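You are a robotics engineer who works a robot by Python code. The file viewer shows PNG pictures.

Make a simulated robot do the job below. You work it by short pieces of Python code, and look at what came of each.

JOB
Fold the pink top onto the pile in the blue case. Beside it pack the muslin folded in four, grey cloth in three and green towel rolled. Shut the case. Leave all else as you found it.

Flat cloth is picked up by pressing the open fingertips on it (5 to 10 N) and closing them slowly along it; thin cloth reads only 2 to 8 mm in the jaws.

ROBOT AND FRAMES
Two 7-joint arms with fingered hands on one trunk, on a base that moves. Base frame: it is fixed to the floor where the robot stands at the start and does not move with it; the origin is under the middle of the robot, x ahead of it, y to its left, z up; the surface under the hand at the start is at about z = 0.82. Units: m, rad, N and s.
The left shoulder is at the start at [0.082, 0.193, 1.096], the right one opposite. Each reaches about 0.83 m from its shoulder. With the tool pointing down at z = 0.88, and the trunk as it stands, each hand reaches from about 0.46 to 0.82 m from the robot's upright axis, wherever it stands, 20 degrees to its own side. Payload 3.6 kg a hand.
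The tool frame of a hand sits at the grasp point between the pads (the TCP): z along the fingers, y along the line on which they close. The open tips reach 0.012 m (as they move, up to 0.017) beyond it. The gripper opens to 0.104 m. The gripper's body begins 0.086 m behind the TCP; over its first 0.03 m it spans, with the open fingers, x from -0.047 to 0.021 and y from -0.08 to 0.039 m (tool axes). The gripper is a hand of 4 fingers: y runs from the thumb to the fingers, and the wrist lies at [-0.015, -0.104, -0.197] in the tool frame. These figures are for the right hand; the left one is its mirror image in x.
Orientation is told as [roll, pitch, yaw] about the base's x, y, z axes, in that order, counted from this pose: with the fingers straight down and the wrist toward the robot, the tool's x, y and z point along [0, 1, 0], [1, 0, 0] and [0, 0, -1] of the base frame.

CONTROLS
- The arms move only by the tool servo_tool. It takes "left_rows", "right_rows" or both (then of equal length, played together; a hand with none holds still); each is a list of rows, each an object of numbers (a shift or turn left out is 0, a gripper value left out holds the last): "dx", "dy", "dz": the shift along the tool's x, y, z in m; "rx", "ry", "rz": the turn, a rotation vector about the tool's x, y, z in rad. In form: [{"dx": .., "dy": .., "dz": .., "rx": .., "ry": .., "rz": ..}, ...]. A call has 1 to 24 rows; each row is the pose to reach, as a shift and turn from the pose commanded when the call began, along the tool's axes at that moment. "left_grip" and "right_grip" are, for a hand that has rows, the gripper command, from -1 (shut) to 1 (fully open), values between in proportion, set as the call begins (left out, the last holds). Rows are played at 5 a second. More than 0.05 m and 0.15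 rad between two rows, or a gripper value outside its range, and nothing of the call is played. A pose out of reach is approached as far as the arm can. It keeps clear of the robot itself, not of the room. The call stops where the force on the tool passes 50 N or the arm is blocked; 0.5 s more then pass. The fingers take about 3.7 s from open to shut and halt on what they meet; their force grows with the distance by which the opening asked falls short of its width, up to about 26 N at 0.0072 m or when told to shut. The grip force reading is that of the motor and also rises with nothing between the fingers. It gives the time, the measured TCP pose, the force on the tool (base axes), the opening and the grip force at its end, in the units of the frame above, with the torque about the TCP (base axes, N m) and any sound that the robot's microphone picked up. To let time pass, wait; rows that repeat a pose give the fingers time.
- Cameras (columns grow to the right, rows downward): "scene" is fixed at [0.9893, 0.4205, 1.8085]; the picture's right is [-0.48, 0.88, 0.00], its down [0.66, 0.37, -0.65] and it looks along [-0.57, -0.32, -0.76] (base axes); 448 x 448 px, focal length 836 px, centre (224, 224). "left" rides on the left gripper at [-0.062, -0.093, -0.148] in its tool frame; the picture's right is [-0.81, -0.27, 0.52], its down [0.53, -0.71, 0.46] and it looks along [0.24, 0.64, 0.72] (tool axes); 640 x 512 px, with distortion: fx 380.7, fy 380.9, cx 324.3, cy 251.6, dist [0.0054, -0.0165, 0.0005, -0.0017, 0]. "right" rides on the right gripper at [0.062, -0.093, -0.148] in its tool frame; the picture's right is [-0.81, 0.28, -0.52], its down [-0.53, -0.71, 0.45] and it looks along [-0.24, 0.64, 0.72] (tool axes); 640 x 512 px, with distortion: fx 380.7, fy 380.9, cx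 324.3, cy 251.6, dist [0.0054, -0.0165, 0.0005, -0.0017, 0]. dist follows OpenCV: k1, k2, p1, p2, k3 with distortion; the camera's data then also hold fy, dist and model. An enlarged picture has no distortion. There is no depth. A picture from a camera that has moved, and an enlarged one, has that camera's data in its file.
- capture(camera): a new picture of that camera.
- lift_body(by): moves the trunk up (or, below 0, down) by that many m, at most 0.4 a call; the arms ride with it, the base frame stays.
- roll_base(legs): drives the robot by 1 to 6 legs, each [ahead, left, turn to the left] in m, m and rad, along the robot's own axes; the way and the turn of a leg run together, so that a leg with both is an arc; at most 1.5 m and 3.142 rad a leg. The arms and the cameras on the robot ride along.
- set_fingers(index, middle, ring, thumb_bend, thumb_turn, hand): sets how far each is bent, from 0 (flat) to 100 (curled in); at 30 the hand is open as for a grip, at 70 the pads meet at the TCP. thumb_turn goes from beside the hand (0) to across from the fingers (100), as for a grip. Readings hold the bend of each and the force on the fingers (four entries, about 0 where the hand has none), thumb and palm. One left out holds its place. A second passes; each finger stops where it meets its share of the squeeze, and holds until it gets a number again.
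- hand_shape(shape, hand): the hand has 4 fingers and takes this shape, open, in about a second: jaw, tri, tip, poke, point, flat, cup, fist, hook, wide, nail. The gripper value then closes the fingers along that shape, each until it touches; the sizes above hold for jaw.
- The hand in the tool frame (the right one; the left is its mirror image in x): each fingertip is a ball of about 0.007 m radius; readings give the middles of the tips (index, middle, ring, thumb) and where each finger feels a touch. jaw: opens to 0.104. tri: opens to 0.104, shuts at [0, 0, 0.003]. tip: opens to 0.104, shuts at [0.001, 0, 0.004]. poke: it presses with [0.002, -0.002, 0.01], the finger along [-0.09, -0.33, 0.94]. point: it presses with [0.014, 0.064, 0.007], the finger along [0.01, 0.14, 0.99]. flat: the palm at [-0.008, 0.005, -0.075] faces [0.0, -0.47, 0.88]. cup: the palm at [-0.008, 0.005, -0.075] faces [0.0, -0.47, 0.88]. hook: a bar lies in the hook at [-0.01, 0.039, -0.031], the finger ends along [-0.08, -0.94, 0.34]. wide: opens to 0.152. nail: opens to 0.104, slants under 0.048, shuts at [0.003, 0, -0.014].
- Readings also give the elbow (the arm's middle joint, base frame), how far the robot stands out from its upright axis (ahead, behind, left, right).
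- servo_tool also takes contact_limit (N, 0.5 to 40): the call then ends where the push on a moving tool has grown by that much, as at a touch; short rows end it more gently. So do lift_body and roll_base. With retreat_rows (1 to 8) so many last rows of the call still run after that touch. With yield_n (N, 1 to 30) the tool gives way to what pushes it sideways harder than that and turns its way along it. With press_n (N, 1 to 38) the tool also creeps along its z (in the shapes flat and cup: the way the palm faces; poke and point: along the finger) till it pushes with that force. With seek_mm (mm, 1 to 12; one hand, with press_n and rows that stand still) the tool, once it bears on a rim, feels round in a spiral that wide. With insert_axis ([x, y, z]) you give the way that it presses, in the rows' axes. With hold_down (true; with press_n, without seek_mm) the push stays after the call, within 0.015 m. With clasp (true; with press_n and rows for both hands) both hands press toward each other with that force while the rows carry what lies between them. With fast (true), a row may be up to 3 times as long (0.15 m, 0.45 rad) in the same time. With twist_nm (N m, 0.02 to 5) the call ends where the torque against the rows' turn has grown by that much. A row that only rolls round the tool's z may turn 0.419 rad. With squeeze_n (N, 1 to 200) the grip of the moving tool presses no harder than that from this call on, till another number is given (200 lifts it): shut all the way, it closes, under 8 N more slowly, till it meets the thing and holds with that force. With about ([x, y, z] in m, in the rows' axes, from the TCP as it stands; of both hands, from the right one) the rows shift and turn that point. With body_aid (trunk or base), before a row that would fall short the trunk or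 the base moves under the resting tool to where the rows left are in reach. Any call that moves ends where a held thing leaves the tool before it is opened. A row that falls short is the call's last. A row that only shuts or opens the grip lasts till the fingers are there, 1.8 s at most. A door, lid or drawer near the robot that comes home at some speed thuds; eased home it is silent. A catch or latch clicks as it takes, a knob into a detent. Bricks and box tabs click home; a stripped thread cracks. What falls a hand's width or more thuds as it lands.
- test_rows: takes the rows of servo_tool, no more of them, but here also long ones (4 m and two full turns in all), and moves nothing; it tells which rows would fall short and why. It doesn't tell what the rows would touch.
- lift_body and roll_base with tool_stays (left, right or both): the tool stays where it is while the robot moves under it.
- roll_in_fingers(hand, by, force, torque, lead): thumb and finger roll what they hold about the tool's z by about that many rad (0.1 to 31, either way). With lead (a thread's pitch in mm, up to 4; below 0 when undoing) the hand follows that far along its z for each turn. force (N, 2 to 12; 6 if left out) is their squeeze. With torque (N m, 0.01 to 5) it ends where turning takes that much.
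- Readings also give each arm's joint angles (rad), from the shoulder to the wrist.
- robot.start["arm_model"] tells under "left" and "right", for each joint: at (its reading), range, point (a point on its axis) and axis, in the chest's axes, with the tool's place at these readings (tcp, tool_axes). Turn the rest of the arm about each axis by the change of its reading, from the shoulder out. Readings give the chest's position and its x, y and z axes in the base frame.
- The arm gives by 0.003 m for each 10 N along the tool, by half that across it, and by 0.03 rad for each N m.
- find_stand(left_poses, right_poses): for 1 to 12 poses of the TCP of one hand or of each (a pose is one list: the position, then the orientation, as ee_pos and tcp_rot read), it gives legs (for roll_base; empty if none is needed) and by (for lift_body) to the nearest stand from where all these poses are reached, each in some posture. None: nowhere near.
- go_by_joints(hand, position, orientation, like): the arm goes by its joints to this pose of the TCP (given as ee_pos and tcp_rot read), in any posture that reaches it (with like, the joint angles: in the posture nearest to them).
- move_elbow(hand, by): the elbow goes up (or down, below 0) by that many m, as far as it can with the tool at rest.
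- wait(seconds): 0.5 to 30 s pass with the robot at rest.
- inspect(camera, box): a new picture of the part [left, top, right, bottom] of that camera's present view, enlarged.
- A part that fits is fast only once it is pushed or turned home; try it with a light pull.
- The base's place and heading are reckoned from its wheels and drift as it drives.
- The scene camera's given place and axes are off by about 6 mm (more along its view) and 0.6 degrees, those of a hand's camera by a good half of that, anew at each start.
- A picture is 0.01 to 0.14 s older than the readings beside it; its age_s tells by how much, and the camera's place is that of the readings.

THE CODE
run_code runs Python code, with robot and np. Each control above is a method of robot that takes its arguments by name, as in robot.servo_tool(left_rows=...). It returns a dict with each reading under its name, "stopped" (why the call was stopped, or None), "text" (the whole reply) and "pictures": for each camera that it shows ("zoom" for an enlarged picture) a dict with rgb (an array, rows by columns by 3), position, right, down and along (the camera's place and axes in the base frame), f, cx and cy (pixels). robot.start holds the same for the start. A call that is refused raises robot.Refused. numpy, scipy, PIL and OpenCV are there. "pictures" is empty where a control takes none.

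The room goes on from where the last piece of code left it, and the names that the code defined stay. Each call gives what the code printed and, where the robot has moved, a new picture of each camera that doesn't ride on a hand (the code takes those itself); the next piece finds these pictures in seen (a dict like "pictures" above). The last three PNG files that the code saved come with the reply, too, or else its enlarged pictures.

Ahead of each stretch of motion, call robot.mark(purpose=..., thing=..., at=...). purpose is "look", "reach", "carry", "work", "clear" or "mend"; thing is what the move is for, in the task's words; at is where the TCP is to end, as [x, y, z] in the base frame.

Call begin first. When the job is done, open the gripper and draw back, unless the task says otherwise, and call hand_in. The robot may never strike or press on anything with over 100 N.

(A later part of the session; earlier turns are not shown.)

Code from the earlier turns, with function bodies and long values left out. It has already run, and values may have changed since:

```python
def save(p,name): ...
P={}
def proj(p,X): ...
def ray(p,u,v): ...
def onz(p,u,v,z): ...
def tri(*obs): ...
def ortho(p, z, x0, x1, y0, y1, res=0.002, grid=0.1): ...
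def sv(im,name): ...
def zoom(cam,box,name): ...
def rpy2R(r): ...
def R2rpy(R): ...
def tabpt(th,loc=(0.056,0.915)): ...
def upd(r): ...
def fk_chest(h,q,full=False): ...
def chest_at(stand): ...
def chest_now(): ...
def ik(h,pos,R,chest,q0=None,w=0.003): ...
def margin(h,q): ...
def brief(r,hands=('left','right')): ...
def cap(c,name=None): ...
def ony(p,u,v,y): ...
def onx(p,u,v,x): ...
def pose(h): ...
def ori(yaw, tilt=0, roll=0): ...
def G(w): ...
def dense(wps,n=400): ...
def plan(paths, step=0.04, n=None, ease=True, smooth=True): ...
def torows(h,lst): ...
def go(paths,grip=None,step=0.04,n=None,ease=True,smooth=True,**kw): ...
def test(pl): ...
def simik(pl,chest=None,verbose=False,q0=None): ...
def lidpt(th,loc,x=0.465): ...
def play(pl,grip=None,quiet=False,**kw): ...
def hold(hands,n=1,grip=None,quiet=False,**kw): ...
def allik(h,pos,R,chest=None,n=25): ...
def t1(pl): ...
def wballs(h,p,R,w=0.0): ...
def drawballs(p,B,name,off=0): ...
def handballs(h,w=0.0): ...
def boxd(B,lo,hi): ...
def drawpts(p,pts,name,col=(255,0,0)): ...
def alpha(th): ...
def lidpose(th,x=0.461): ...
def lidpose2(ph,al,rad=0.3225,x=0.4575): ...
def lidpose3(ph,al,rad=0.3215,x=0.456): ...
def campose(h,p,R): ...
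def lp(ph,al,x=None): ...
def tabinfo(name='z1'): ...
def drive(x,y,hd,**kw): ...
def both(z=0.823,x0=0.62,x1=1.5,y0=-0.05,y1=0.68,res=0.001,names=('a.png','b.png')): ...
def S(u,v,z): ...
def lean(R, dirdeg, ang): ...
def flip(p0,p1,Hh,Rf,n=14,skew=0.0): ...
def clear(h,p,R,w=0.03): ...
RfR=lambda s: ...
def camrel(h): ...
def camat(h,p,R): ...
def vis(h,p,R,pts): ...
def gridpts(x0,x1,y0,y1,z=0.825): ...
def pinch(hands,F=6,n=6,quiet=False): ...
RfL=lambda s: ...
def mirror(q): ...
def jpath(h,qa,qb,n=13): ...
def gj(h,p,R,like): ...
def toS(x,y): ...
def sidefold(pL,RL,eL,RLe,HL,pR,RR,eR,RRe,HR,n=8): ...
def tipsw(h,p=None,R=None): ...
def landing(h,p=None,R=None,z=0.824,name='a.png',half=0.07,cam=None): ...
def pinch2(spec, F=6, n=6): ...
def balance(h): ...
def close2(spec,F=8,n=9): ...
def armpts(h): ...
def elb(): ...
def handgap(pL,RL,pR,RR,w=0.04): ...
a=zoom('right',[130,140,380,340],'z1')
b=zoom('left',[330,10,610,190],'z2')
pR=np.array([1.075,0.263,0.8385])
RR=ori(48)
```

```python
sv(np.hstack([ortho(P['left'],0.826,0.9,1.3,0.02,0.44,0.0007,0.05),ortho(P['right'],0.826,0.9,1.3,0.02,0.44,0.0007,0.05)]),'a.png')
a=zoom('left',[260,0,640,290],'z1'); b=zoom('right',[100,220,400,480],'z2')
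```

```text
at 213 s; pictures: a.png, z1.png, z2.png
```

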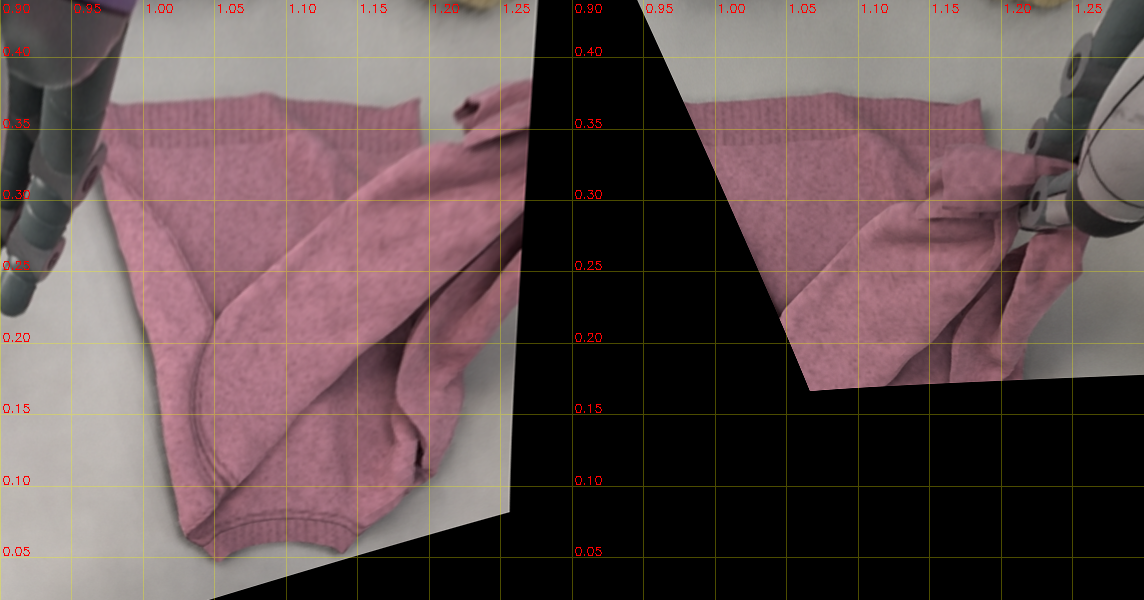

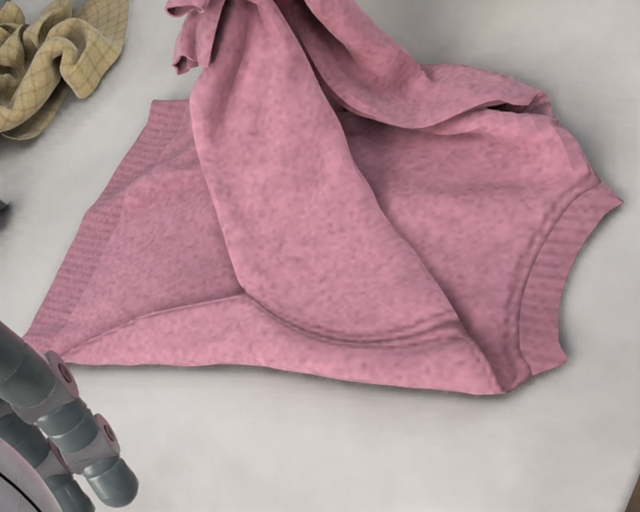

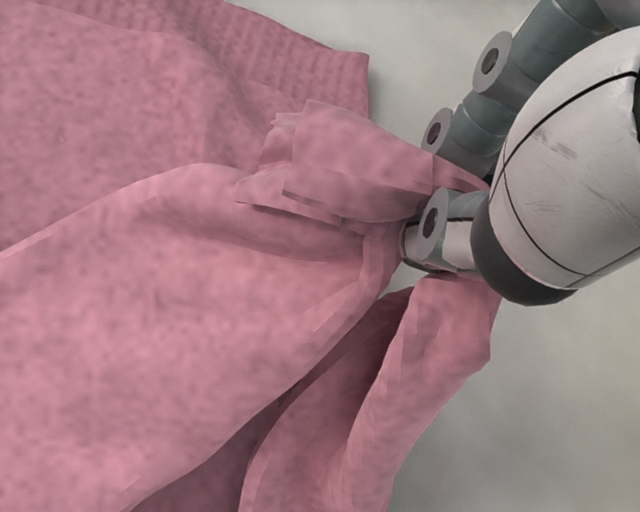

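```python
RL=ori(18); pL=np.array([0.978,0.306,0.836])
robot.mark(purpose='reach',thing='left rim of the pink top',at=[float(x) for x in pL])
aOld=a
pl=plan({'left':[([0.94,0.26,0.93],ori(28,-2)),(pL+[0,0,0.036],RL)]}); print(t1(pl),min(handgap(*x,*pose('right'),0.035) for x in pl['left']))
r=play(pl,grip={'left':G(0.03)}); elb()
cap('left','left'); c=zoom('left',[240,230,560,480],'z1')
sv(np.hstack([ortho(c,0.826,0.92,1.06,0.18,0.38,0.0004,0.02),ortho(aOld,0.826,0.92,1.06,0.18,0.38,0.0004,0.02)]),'a.png')
```

```text
['every row is in reach'] 0.132
t=215.5 stop=None
 left pos=[0.9789 0.3062 0.8721] rot=[ 0.2  0.  18. ] F=[0.4, 0.2, 0.3] w=0.0321 gf=0.0 ff=[0.0, 0.0, 0.0, 0.1, 0.0, 0.1]
elbows [0.717, 0.046, 1.046] [1.409, 0.01, 1.11]
at 215 s; pictures: scene, left.png, z1.png, a.png
```

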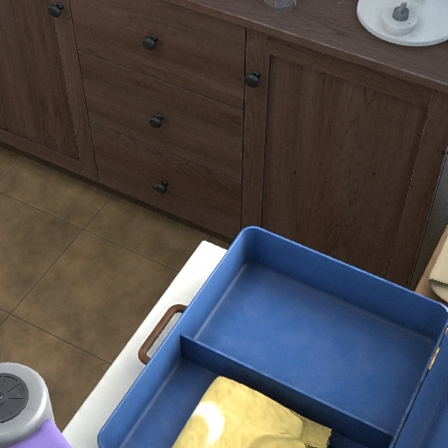

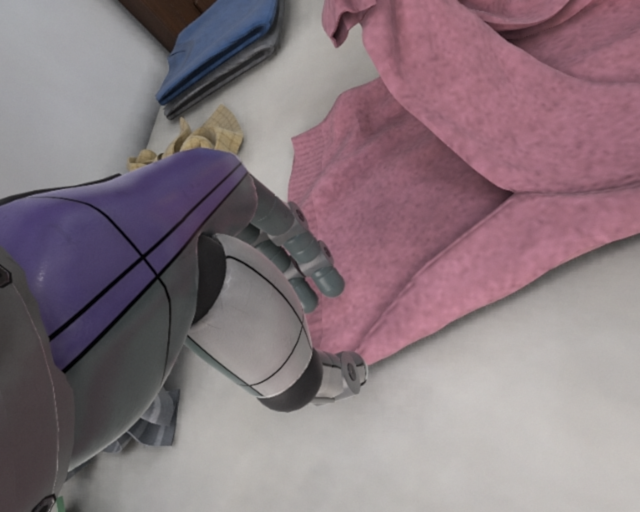

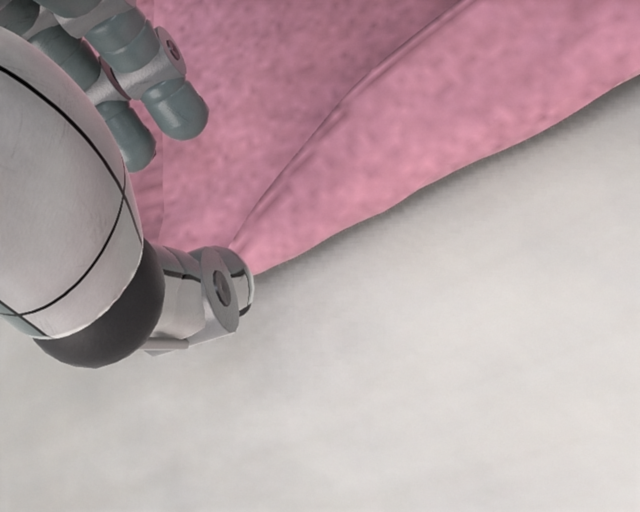

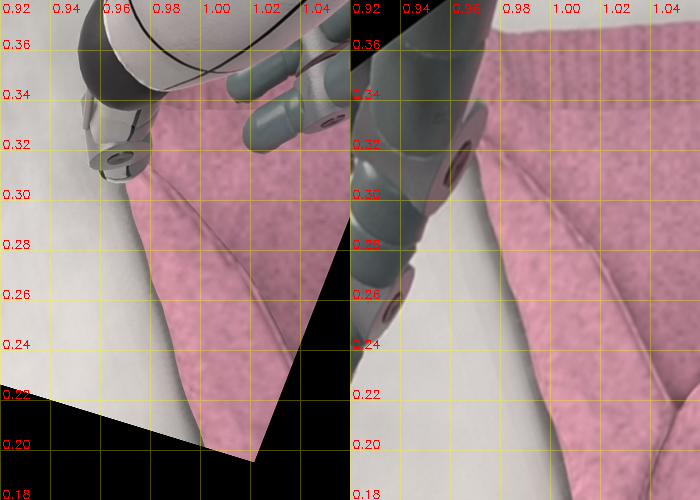

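```python
pl=plan({'right':[([1.135,0.245,0.985],ori(85)),([1.105,0.238,1.008],ori(95))]},step=0.025); print(t1(pl),min(handgap(*pose('left'),*x,0.035) for x in pl['right']))
robot.mark(purpose='work',thing='fold in the left side of the pink top',at=[1.105,0.238,1.008])
r=play(pl); elb()
cap('left','left'); cap('right','right'); c=zoom('left',[240,230,560,480],'zt')
sv(np.hstack([ortho(c,0.826,0.92,1.08,0.18,0.38,0.0004,0.02),ortho(P['right'],0.826,0.92,1.08,0.18,0.38,0.0004,0.02)]),'a.png')
save(P['left'],'left.png');save(P['right'],'right.png')
```

```text
['every row is in reach'] 0.099
t=217.1 stop=None
 right pos=[1.1054 0.2377 1.0084] rot=[-0.1  0.1 95.1] F=[0.5, 0.2, -0.1] w=0.0000 gf=26.1 ff=[0.1, 0.0, 0.0, 0.0, 0.0, 0.1]
elbows [0.717, 0.046, 1.047] [1.385, 0.019, 1.135]
at 218 s; pictures: scene, a.png, left.png, right.png
```

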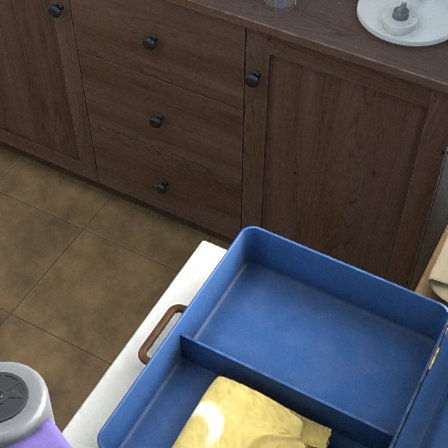

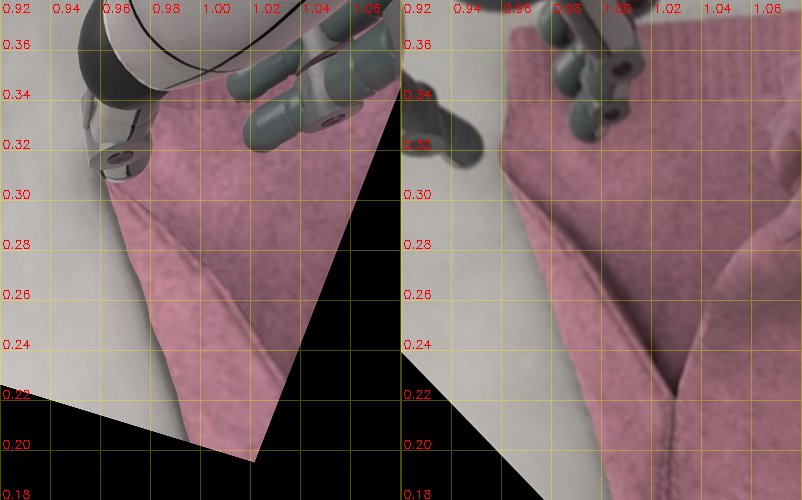

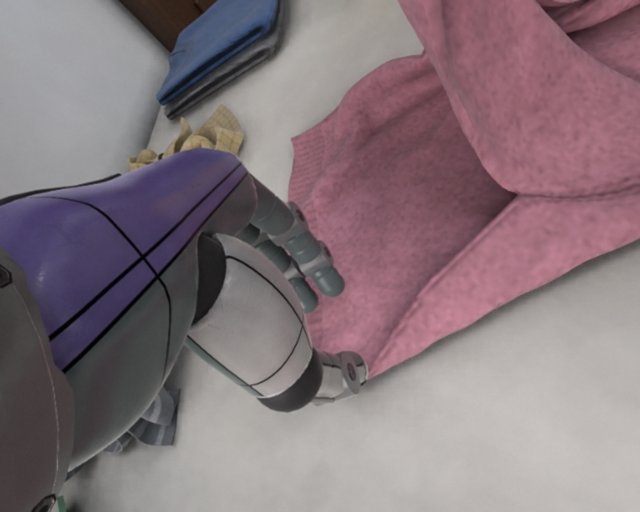

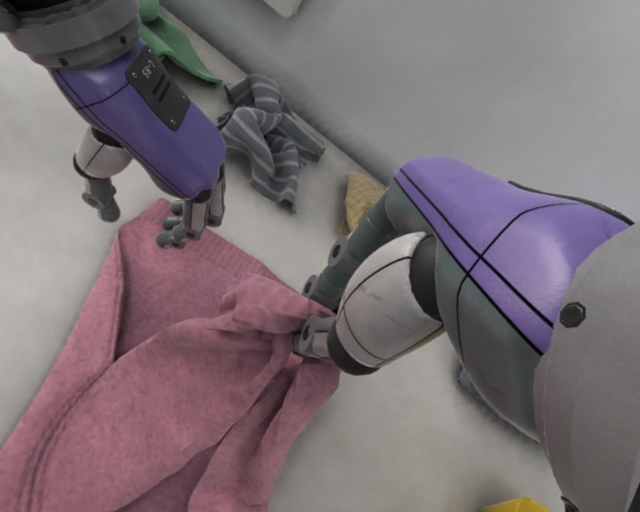

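```python
pl=plan({'right':[([1.15,0.20,1.005],ori(95)),([1.21,0.185,0.96],ori(95))],'left':[([0.93,0.25,0.93],ori(28,-3)),([0.86,0.14,0.99],ori(52,-8))]},step=0.03); print(t1(pl))
r=play(pl); elb()
cap('left','left'); cap('right','right')
sv(np.hstack([ortho(P['left'],0.826,0.9,1.3,0.02,0.44,0.0007,0.05),ortho(P['right'],0.826,0.9,1.3,0.02,0.44,0.0007,0.05)]),'a.png')
```

```text
['every row is in reach']
t=220.0 stop=None
 right pos=[1.2094 0.1854 0.9592] rot=[ 0.   0.1 95.1] F=[0.0, -0.1, 0.3] w=0.0000 gf=25.9 ff=[0.0, 0.0, 0.1, 0.0, 0.0, 0.0]
 left pos=[0.8592 0.1402 0.99  ] rot=[-0.1  8.1 51.8] F=[0.1, 0.3, 0.4] w=0.0321 gf=0.1 ff=[0.0, 0.1, 0.1, 0.0, 0.0, 0.0]
elbows [0.583, -0.08, 1.112] [1.48, -0.056, 1.096]
at 220 s; pictures: scene, left.png, right.png, a.png
```

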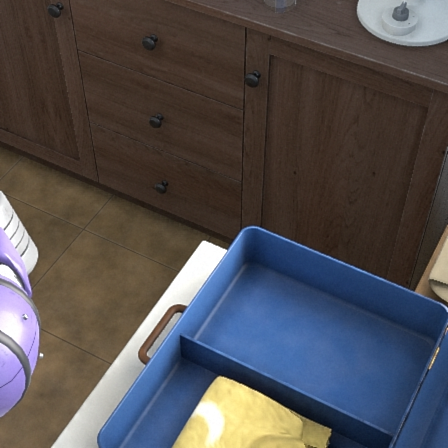

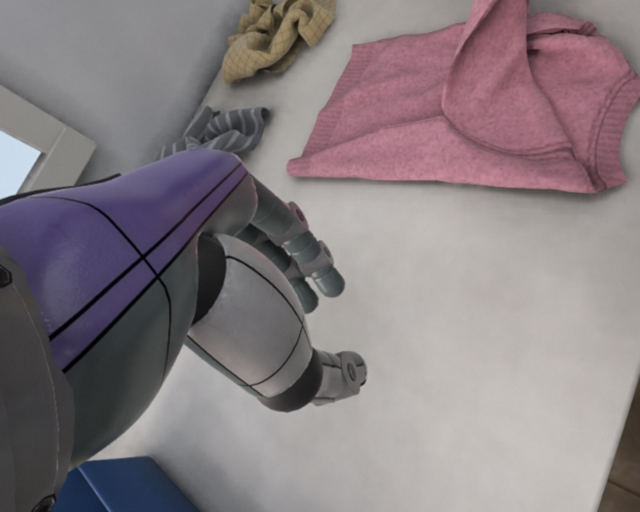

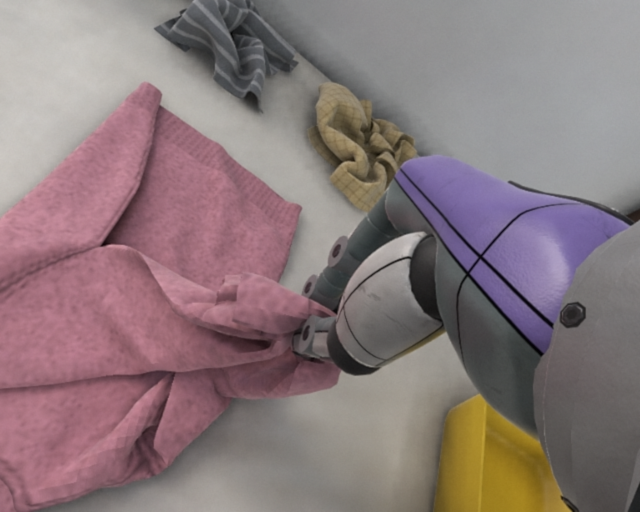

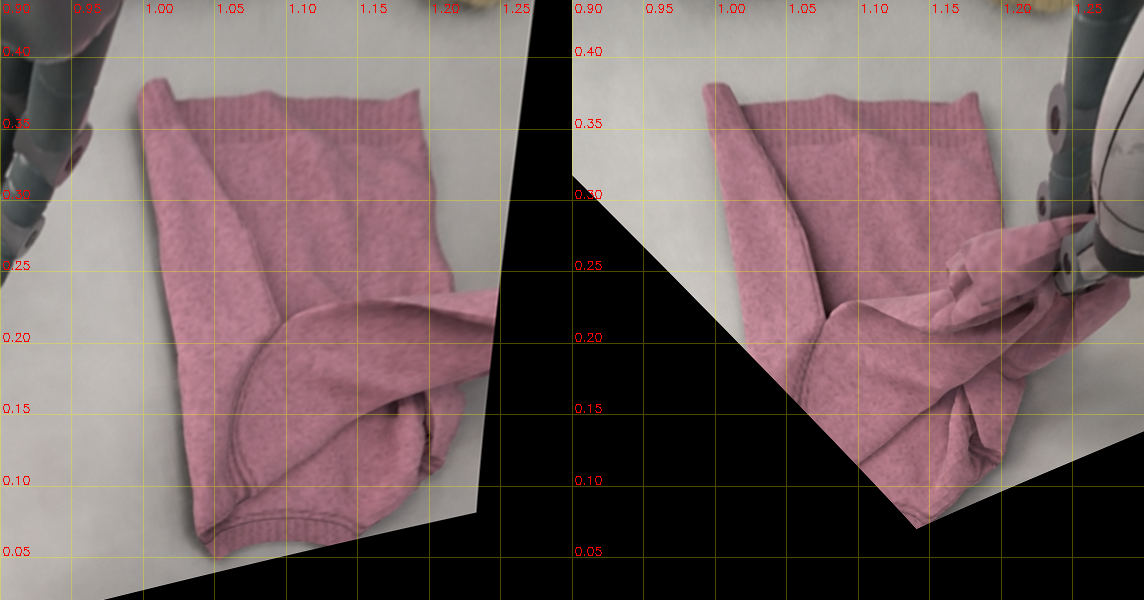

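```python
pl=plan({'right':[([1.203,0.150,0.955],ori(95))]},n=3); r=play(pl,quiet=True)
cap('left'); im0=ortho(P['left'],0.826,0.9,1.3,0.02,0.44,0.0007,0.05)
robot.mark(purpose='work',thing='fold in the right side of the pink top',at=[1.03,0.16,0.96])
pl=plan({'right':[([1.13,0.165,0.975],ori(100)),([1.06,0.16,0.968],ori(110))]},step=0.025); print(t1(pl),min(handgap(*pose('left'),*x,0.035) for x in pl['right']))
r=play(pl); elb()
cap('left','left'); cap('right','right')
sv(np.hstack([im0,ortho(P['left'],0.826,0.9,1.3,0.02,0.44,0.0007,0.05)]),'a.png')
```

```text
['every row is in reach'] 0.123
t=223.1 stop=None
 right pos=[1.0591 0.1599 0.9689] rot=[  0.2  -0.1 109.8] F=[0.4, 0.1, 0.3] w=0.0000 gf=25.5 ff=[0.0, 0.0, 0.0, 0.0, 0.0, 0.0]
elbows [0.584, -0.08, 1.112] [1.391, 0.019, 1.12]
at 223 s; pictures: scene, left.png, right.png, a.png
```

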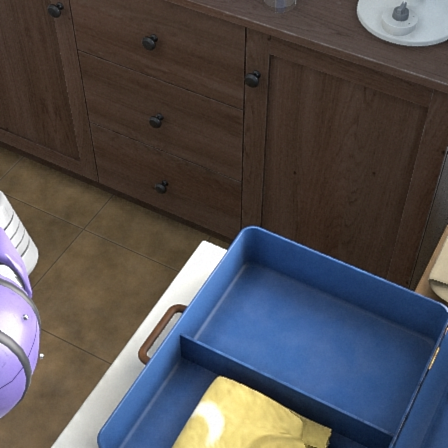

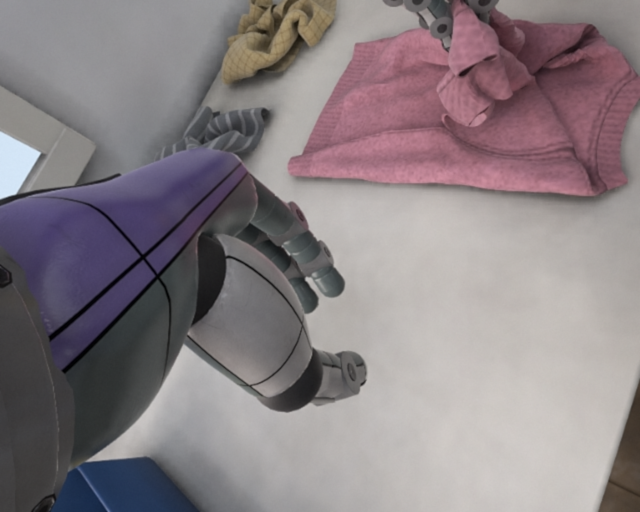

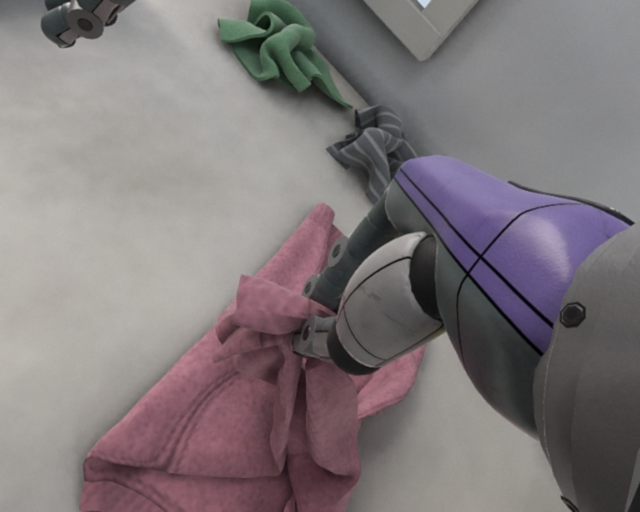

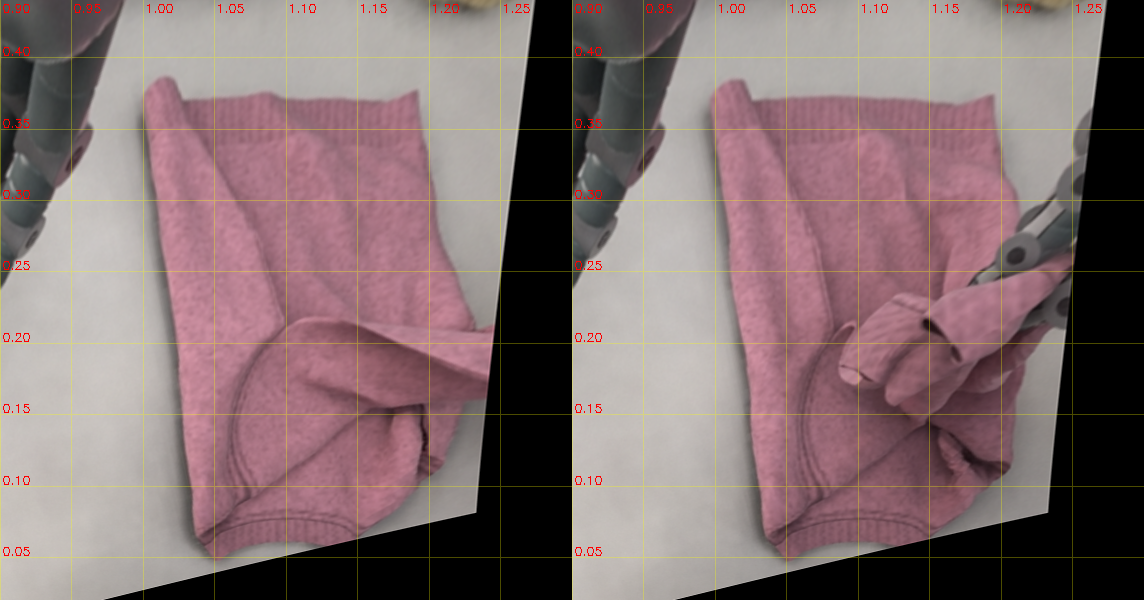

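```python
pl=plan({'right':[([1.02,0.152,0.972],ori(115))],'left':[([0.84,0.13,0.99],ori(52,-8))]},n=3); print(t1(pl),handgap(*pl['left'][-1],*pl['right'][-1],0.035))
r=play(pl); elb()
cap('left','left'); cap('right','right')
sv(np.hstack([ortho(P['left'],0.826,0.9,1.3,0.02,0.44,0.0007,0.05),ortho(P['right'],0.826,0.9,1.3,0.02,0.44,0.0007,0.05)]),'a.png')
```

```text
['every row is in reach'] 0.1
t=224.1 stop=None
 right pos=[1.0199 0.1523 0.9725] rot=[  0.1  -0.1 115.2] F=[0.1, 0.1, 0.5] w=0.0000 gf=25.9 ff=[0.0, 0.1, 0.0, 0.0, 0.0, 0.0]
 left pos=[0.8391 0.1301 0.9906] rot=[-0.1  8.  51.8] F=[0.3, 0.3, 0.3] w=0.0321 gf=0.1 ff=[0.0, 0.0, 0.1, 0.0, 0.0, 0.0]
elbows [0.572, -0.098, 1.106] [1.362, 0.034, 1.123]
at 225 s; pictures: scene, left.png, right.png, a.png
```

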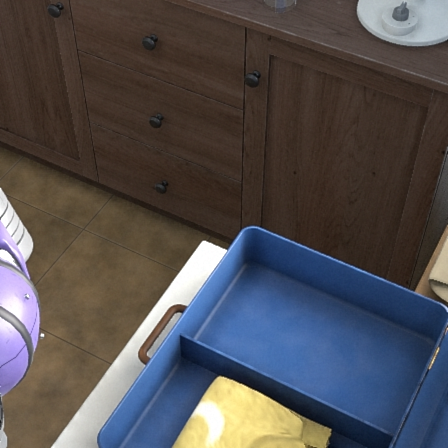

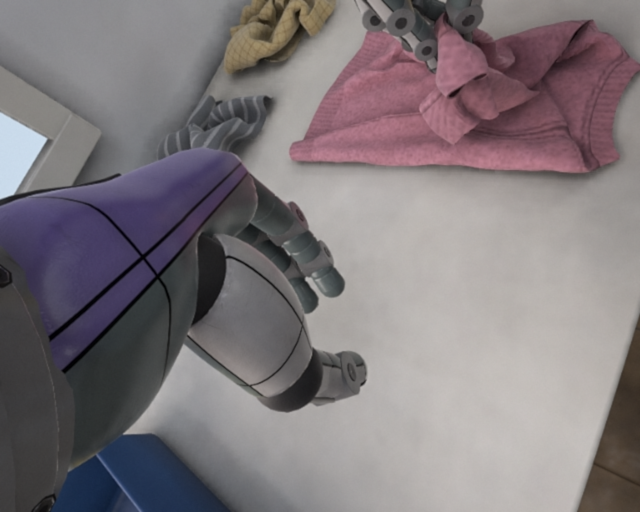

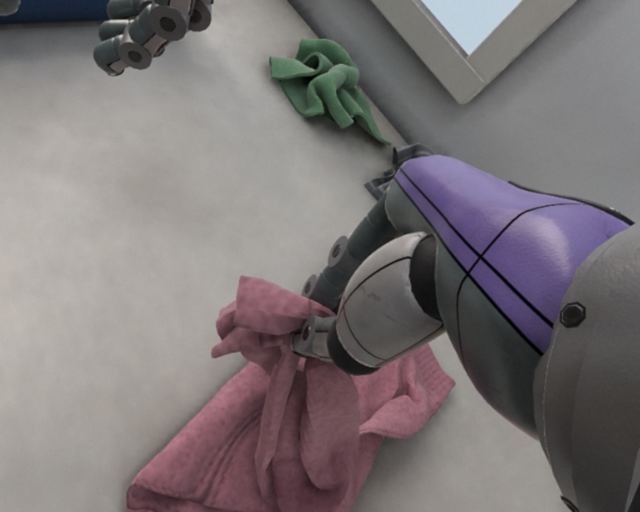

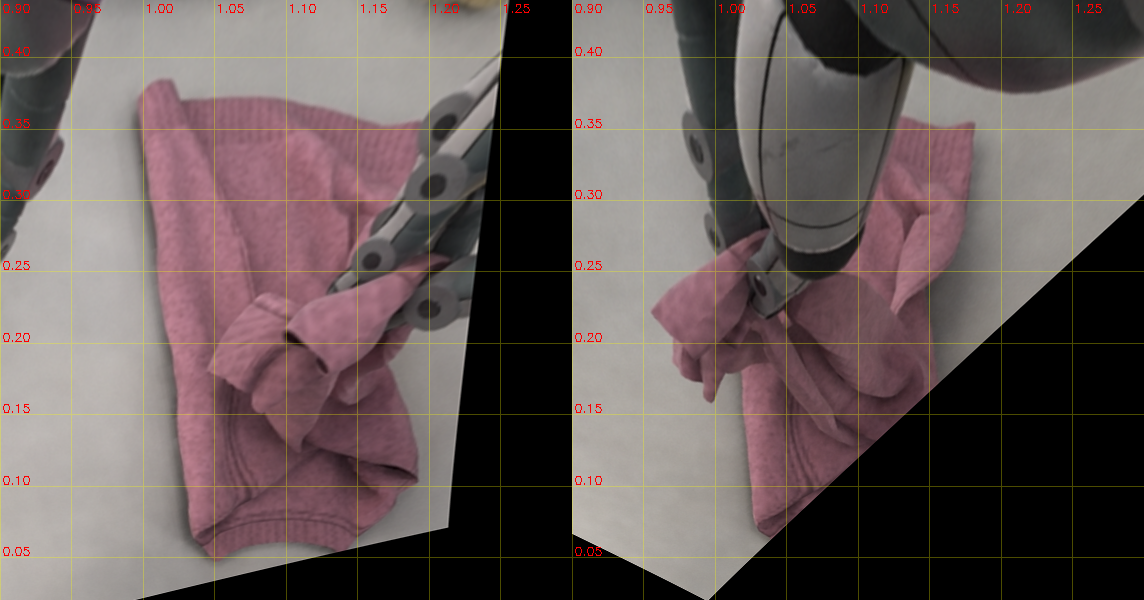

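```python
b=zoom('right',[300,330,480,500],'z1'); a=zoom('left',[330,0,640,180],'z2')
```

```text
at 225 s; pictures: z1.png, z2.png
```

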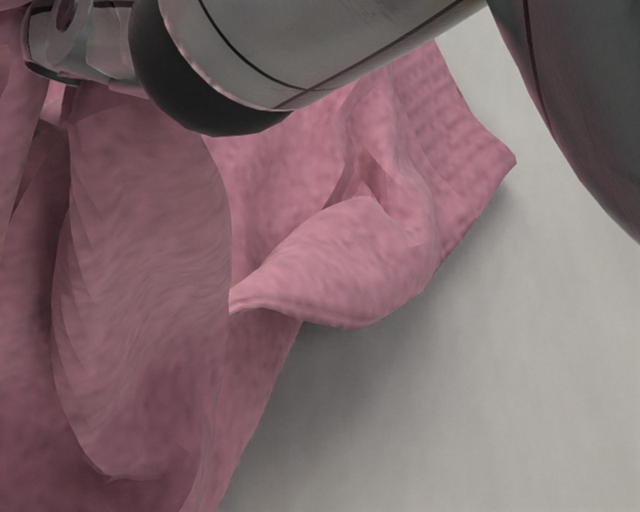

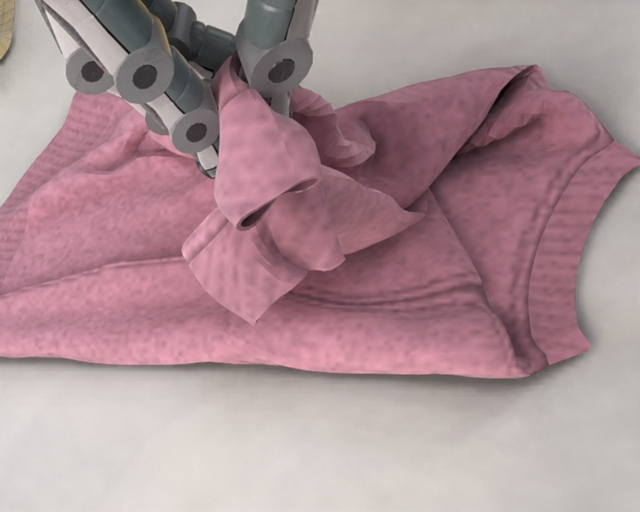

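```python
pl=plan({'right':[([1.0,0.185,0.92],ori(118)),([1.035,0.26,0.892],ori(125)),([1.085,0.295,0.862],ori(130))]},step=0.028); print(t1(pl),min(handgap(*pose('left'),*x,0.035) for x in pl['right']))
robot.mark(purpose='work',thing='lay the sleeves of the pink top along its middle',at=[1.085,0.295,0.862])
r=play(pl); elb()
cap('left','left'); cap('right','right')
sv(np.hstack([ortho(P['left'],0.83,0.9,1.3,0.02,0.44,0.0007,0.05),ortho(P['right'],0.83,0.9,1.3,0.02,0.44,0.0007,0.05)]),'a.png')
```

```text
['every row is in reach'] 0.089
t=226.8 stop=None
 right pos=[1.0863 0.2951 0.862 ] rot=[  0.1  -0.2 129.9] F=[0.2, 0.4, 0.5] w=0.0000 gf=26.4 ff=[0.1, 0.1, 0.0, 0.0, 0.0, 0.1]
elbows [0.572, -0.098, 1.106] [1.383, 0.033, 1.045]
at 227 s; pictures: scene, left.png, right.png, a.png
```

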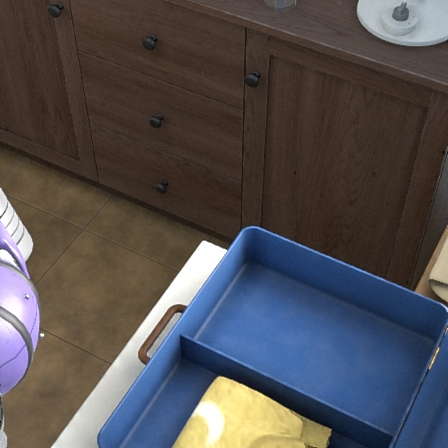

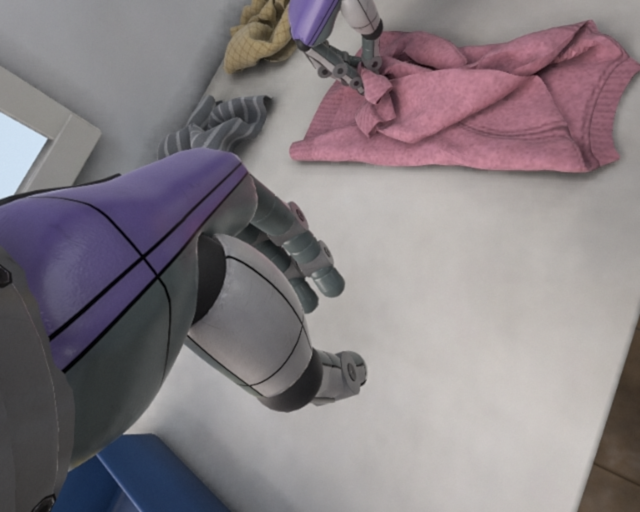

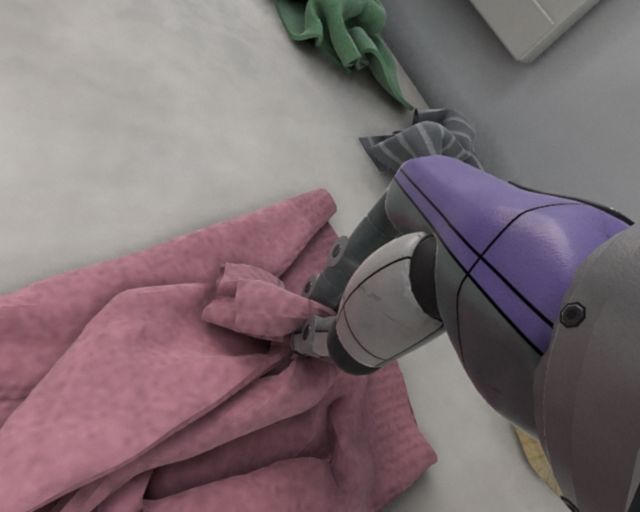

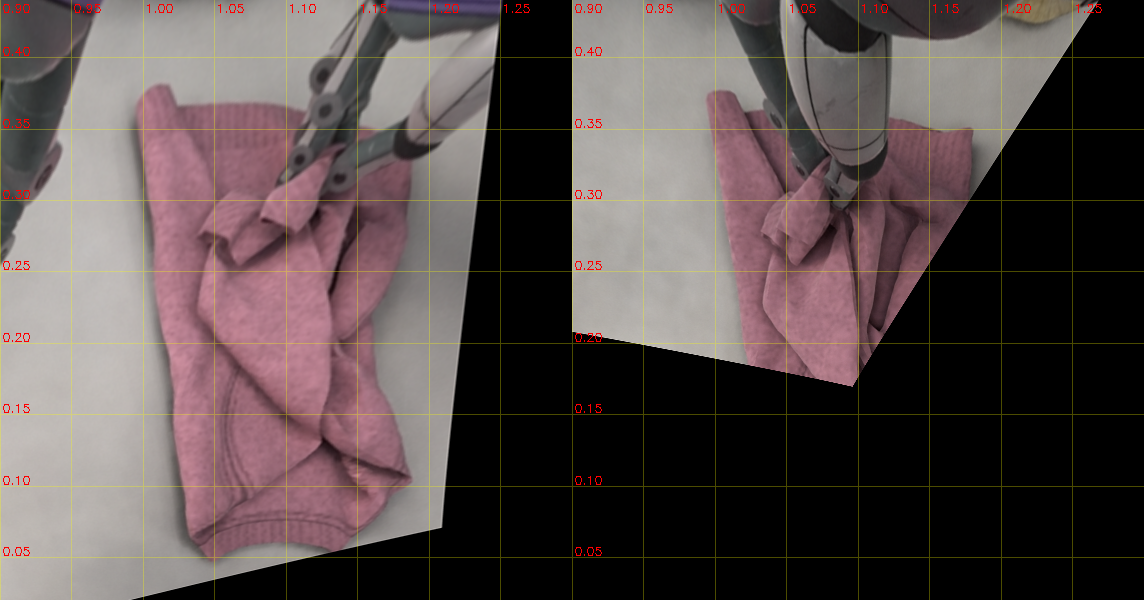

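```python
r=go({'right':[([1.087,0.303,0.845],ori(130))]},n=2,quiet=True)
r=hold(['right'],3,grip=G(0.03),quiet=True)
robot.mark(purpose='reach',thing='right rim of the pink top',at=[1.17,0.28,0.84])
r=go({'right':[([1.092,0.306,0.89],ori(132)),([1.185,0.28,0.91],ori(160))]},step=0.035); elb()
cap('left','left'); cap('right','right')
b=zoom('right',[130,150,400,400],'zt'); a=zoom('left',[330,0,640,180],'zt')
sv(np.hstack([ortho(P['left'],0.83,0.97,1.25,0.03,0.40,0.0005,0.02),ortho(P['right'],0.83,0.97,1.25,0.03,0.40,0.0005,0.02)]),'a.png'); save(b,'z1.png'); save(a,'z2.png')
```

```text
t=231.4 stop=None
 right pos=[1.1848 0.2798 0.9105] rot=[  0.3  -0.2 160.3] F=[0.5, 0.1, 0.9] w=0.0297 gf=0.0 ff=[0.1, 0.0, 0.0, 0.0, 0.0, 0.0]
elbows [0.572, -0.098, 1.107] [1.421, 0.008, 1.048]
at 231 s; pictures: scene, a.png, z1.png, z2.png
```

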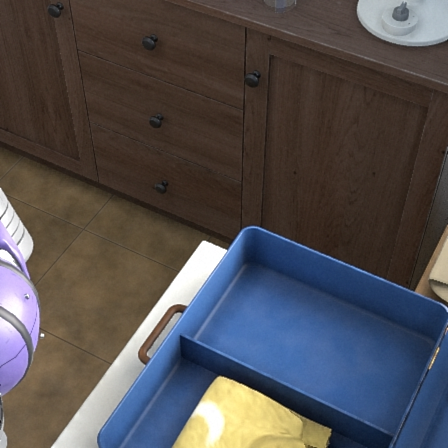

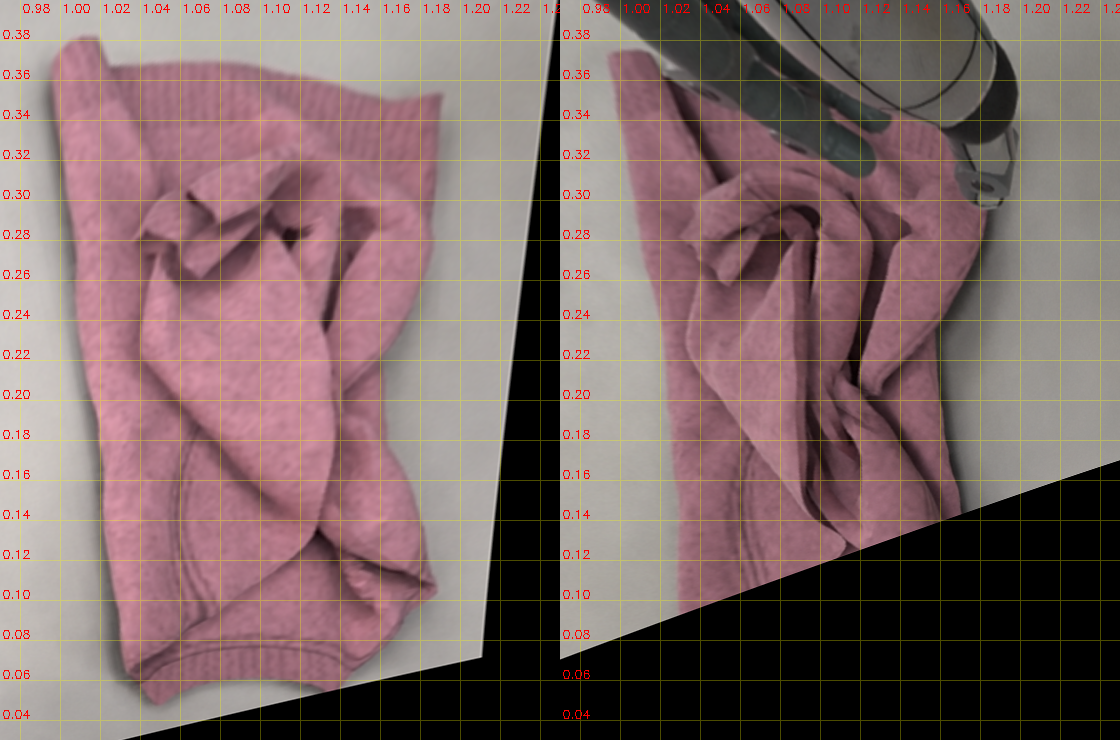

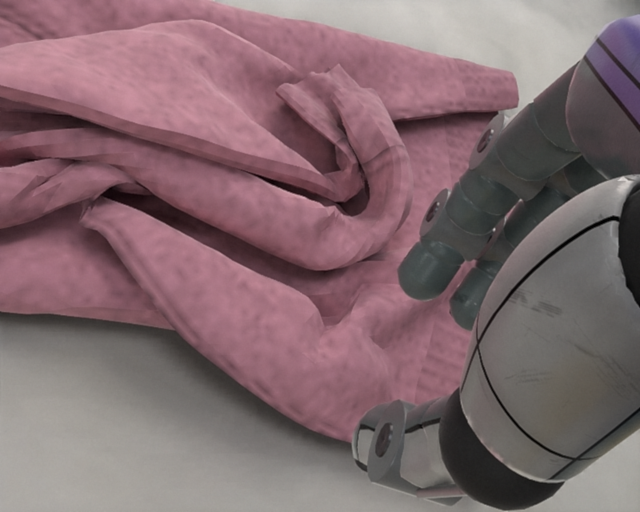

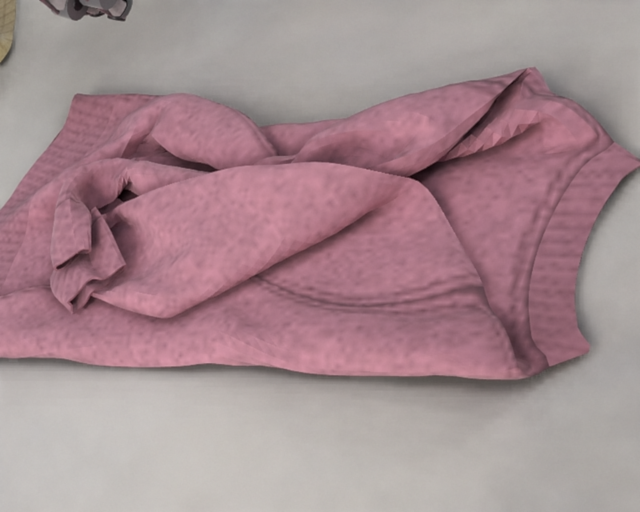

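```python
RR=ori(160,20); pR=np.array([1.172,0.265,0.8385])
r=go({'right':[(pR+[0.006,-0.002,0.025],RR),(pR+[0.002,-0.001,0.0],RR)]},grip={'right':G(0.036)},step=0.03); elb()
r=go({'right':[(pR+[-0.009,0.003,0.0],RR)]},grip={'right':-1},n=7,ease=False)
zoom('right',[200,220,420,440],'z1')
robot.mark(purpose='work',thing='fold in the right side of the pink top',at=[1.10,0.285,0.85])
r=go({'right':[([1.158,0.275,0.865],ori(162,10)),([1.14,0.283,0.878],ori(165,0))]},n=4); elb()
cap('left','left'); cap('right','right');
```

```text
t=232.9 stop=None
 right pos=[1.1749 0.2653 0.8405] rot=[ -0.2 -20.  159.8] F=[1.5, 0.1, 4.9] w=0.0350 gf=0.1 ff=[0.1, 0.0, 0.0, 0.0, 4.6, 0.0]
elbows [0.572, -0.098, 1.106] [1.461, -0.039, 0.981]
t=234.8 stop=None
 right pos=[1.1628 0.2674 0.8367] rot=[ -0.1 -19.8 159.8] F=[0.9, 0.1, 2.9] w=0.0000 gf=25.7 ff=[0.0, 0.0, 0.1, 0.1, 1.6, 0.1]
t=236.2 stop=None
 right pos=[1.1397 0.2825 0.8769] rot=[  0.3   0.  165.1] F=[0.2, 0.0, 0.5] w=0.0000 gf=25.4 ff=[0.0, 0.0, 0.1, 0.0, 0.1, 0.0]
elbows [0.572, -0.097, 1.106] [1.394, 0.027, 1.033]
at 236 s; pictures: scene, z1.png, left.png, right.png
```

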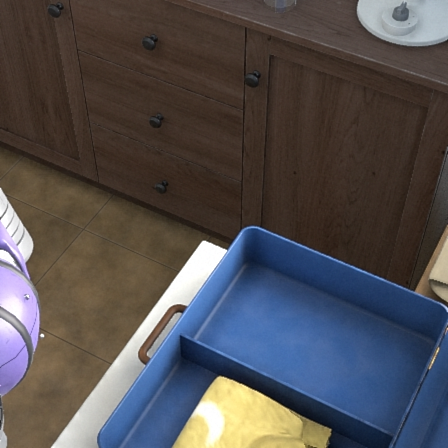

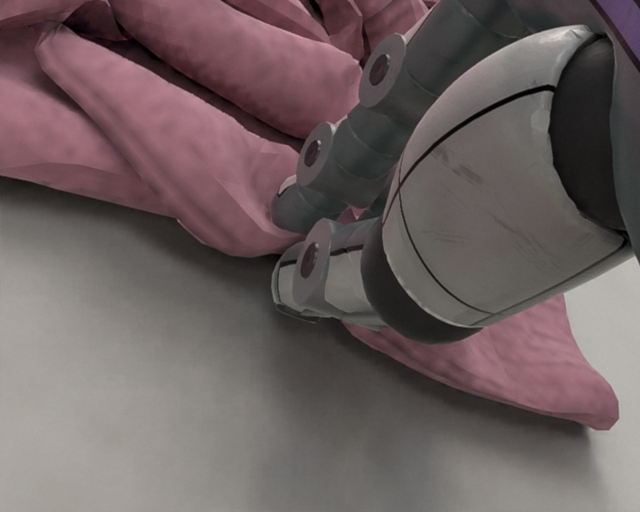

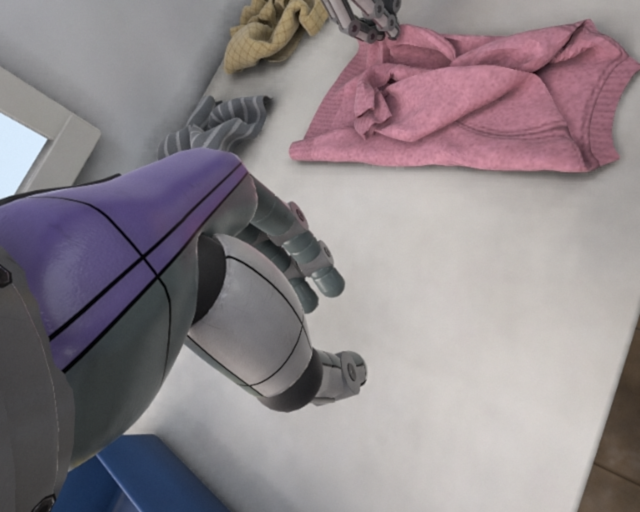

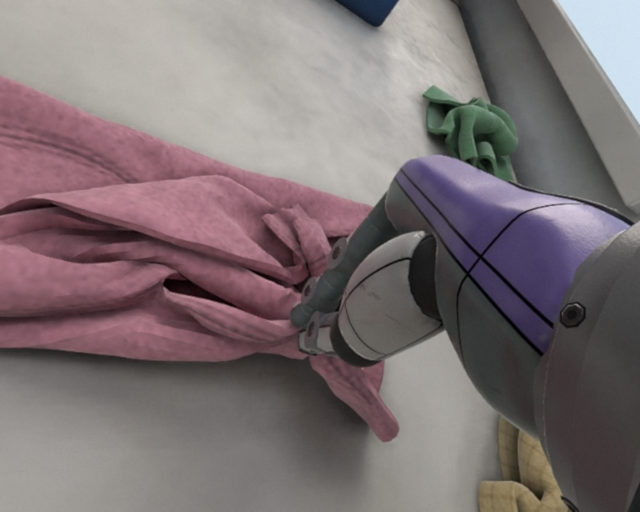

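```python
pl=plan({'right':[([1.118,0.288,0.876],ori(180,-5)),([1.098,0.288,0.853],ori(192,-12))]},step=0.025); print(t1(pl))
r=play(pl); elb()
cap('left','left'); cap('right','right');
sv(np.hstack([ortho(P['left'],0.83,0.97,1.25,0.03,0.40,0.0005,0.02),ortho(P['right'],0.83,0.97,1.25,0.03,0.40,0.0005,0.02)]),'a.png')
```

```text
['every row is in reach']
t=238.4 stop=None
 right pos=[1.0983 0.2882 0.8532] rot=[  -0.2   11.8 -167.8] F=[0.6, 0.0, 1.0] w=0.0000 gf=25.9 ff=[0.0, 0.0, 0.0, 0.0, 0.0, 0.0]
elbows [0.572, -0.098, 1.106] [1.299, 0.065, 1.042]
at 239 s; pictures: scene, left.png, right.png, a.png
```

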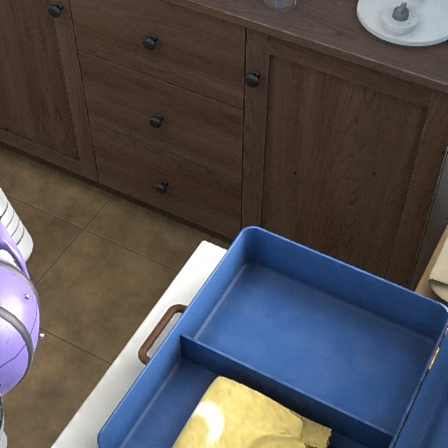

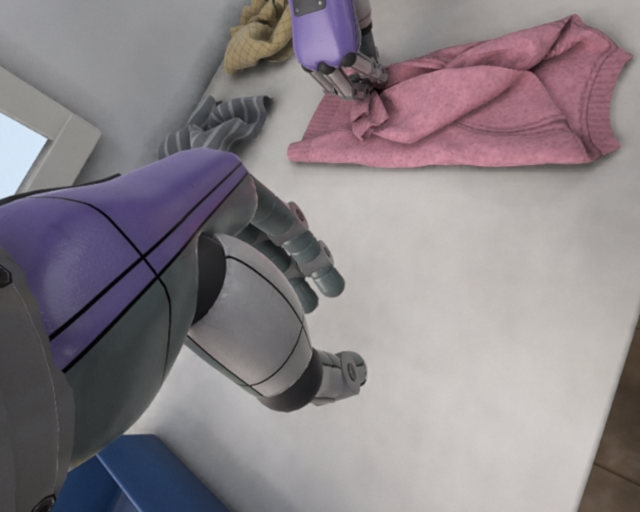

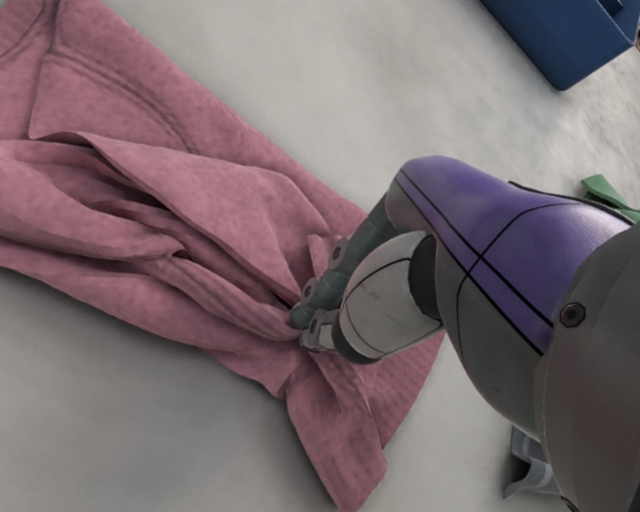

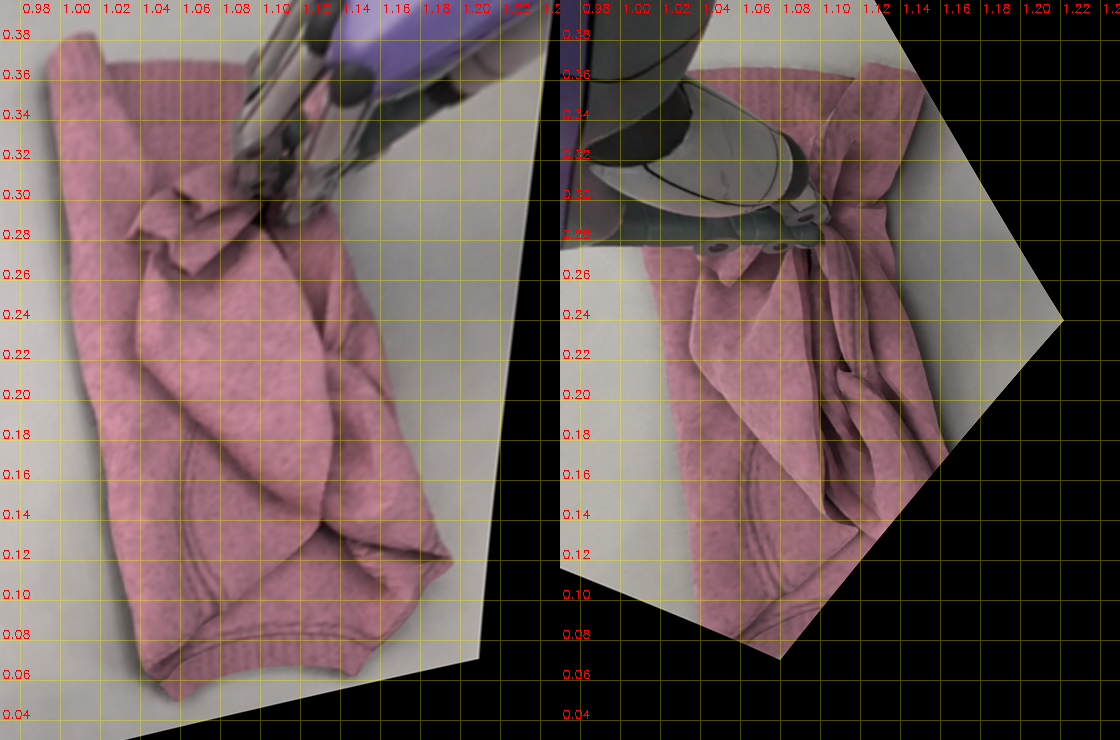

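```python
r=go({'right':[([1.115,0.289,0.846],ori(185,-6))]},n=3,quiet=True)
robot.mark(purpose='clear',thing='right side of the pink top',at=[1.24,0.12,0.98])
r=go({'right':[([1.106,0.288,0.847],ori(185,-6))]},grip={'right':G(0.022)},n=4,ease=False,quiet=True)
pl=plan({'right':[([1.104,0.289,0.895],ori(180,-6)),([1.19,0.22,0.96],ori(155,-5)),([1.24,0.13,0.98],ori(135,-8))],'left':[([0.85,0.125,0.99],ori(52,-8)),([0.91,0.10,0.985],ori(54,-8)),([0.94,0.08,0.98],ori(55,-8))]}); print(t1(pl))
r=play(pl,grip={'left':G(0.04),'right':G(0.04)}); elb()
cap('left','left'); cap('right','right');
sv(np.hstack([ortho(P['left'],0.828,0.96,1.24,0.02,0.40,0.0005,0.02),ortho(P['right'],0.828,0.96,1.24,0.02,0.40,0.0005,0.02)]),'a.png')
```

```text
['every row is in reach']
t=245.8 stop=None
 right pos=[1.2401 0.1296 0.9808] rot=[ -0.1   8.  134.8] F=[0.3, 0.1, 0.3] w=0.0392 gf=0.0 ff=[0.0, 0.1, 0.0, 0.0, 0.0, 0.0]
 left pos=[0.9406 0.0804 0.9794] rot=[ 0.4  8.  55. ] F=[0.2, 0.0, 0.4] w=0.0409 gf=0.1 ff=[0.0, 0.1, 0.0, 0.0, 0.1, 0.0]
elbows [0.612, -0.05, 1.136] [1.506, -0.096, 1.09]
at 246 s; pictures: scene, left.png, right.png, a.png
```

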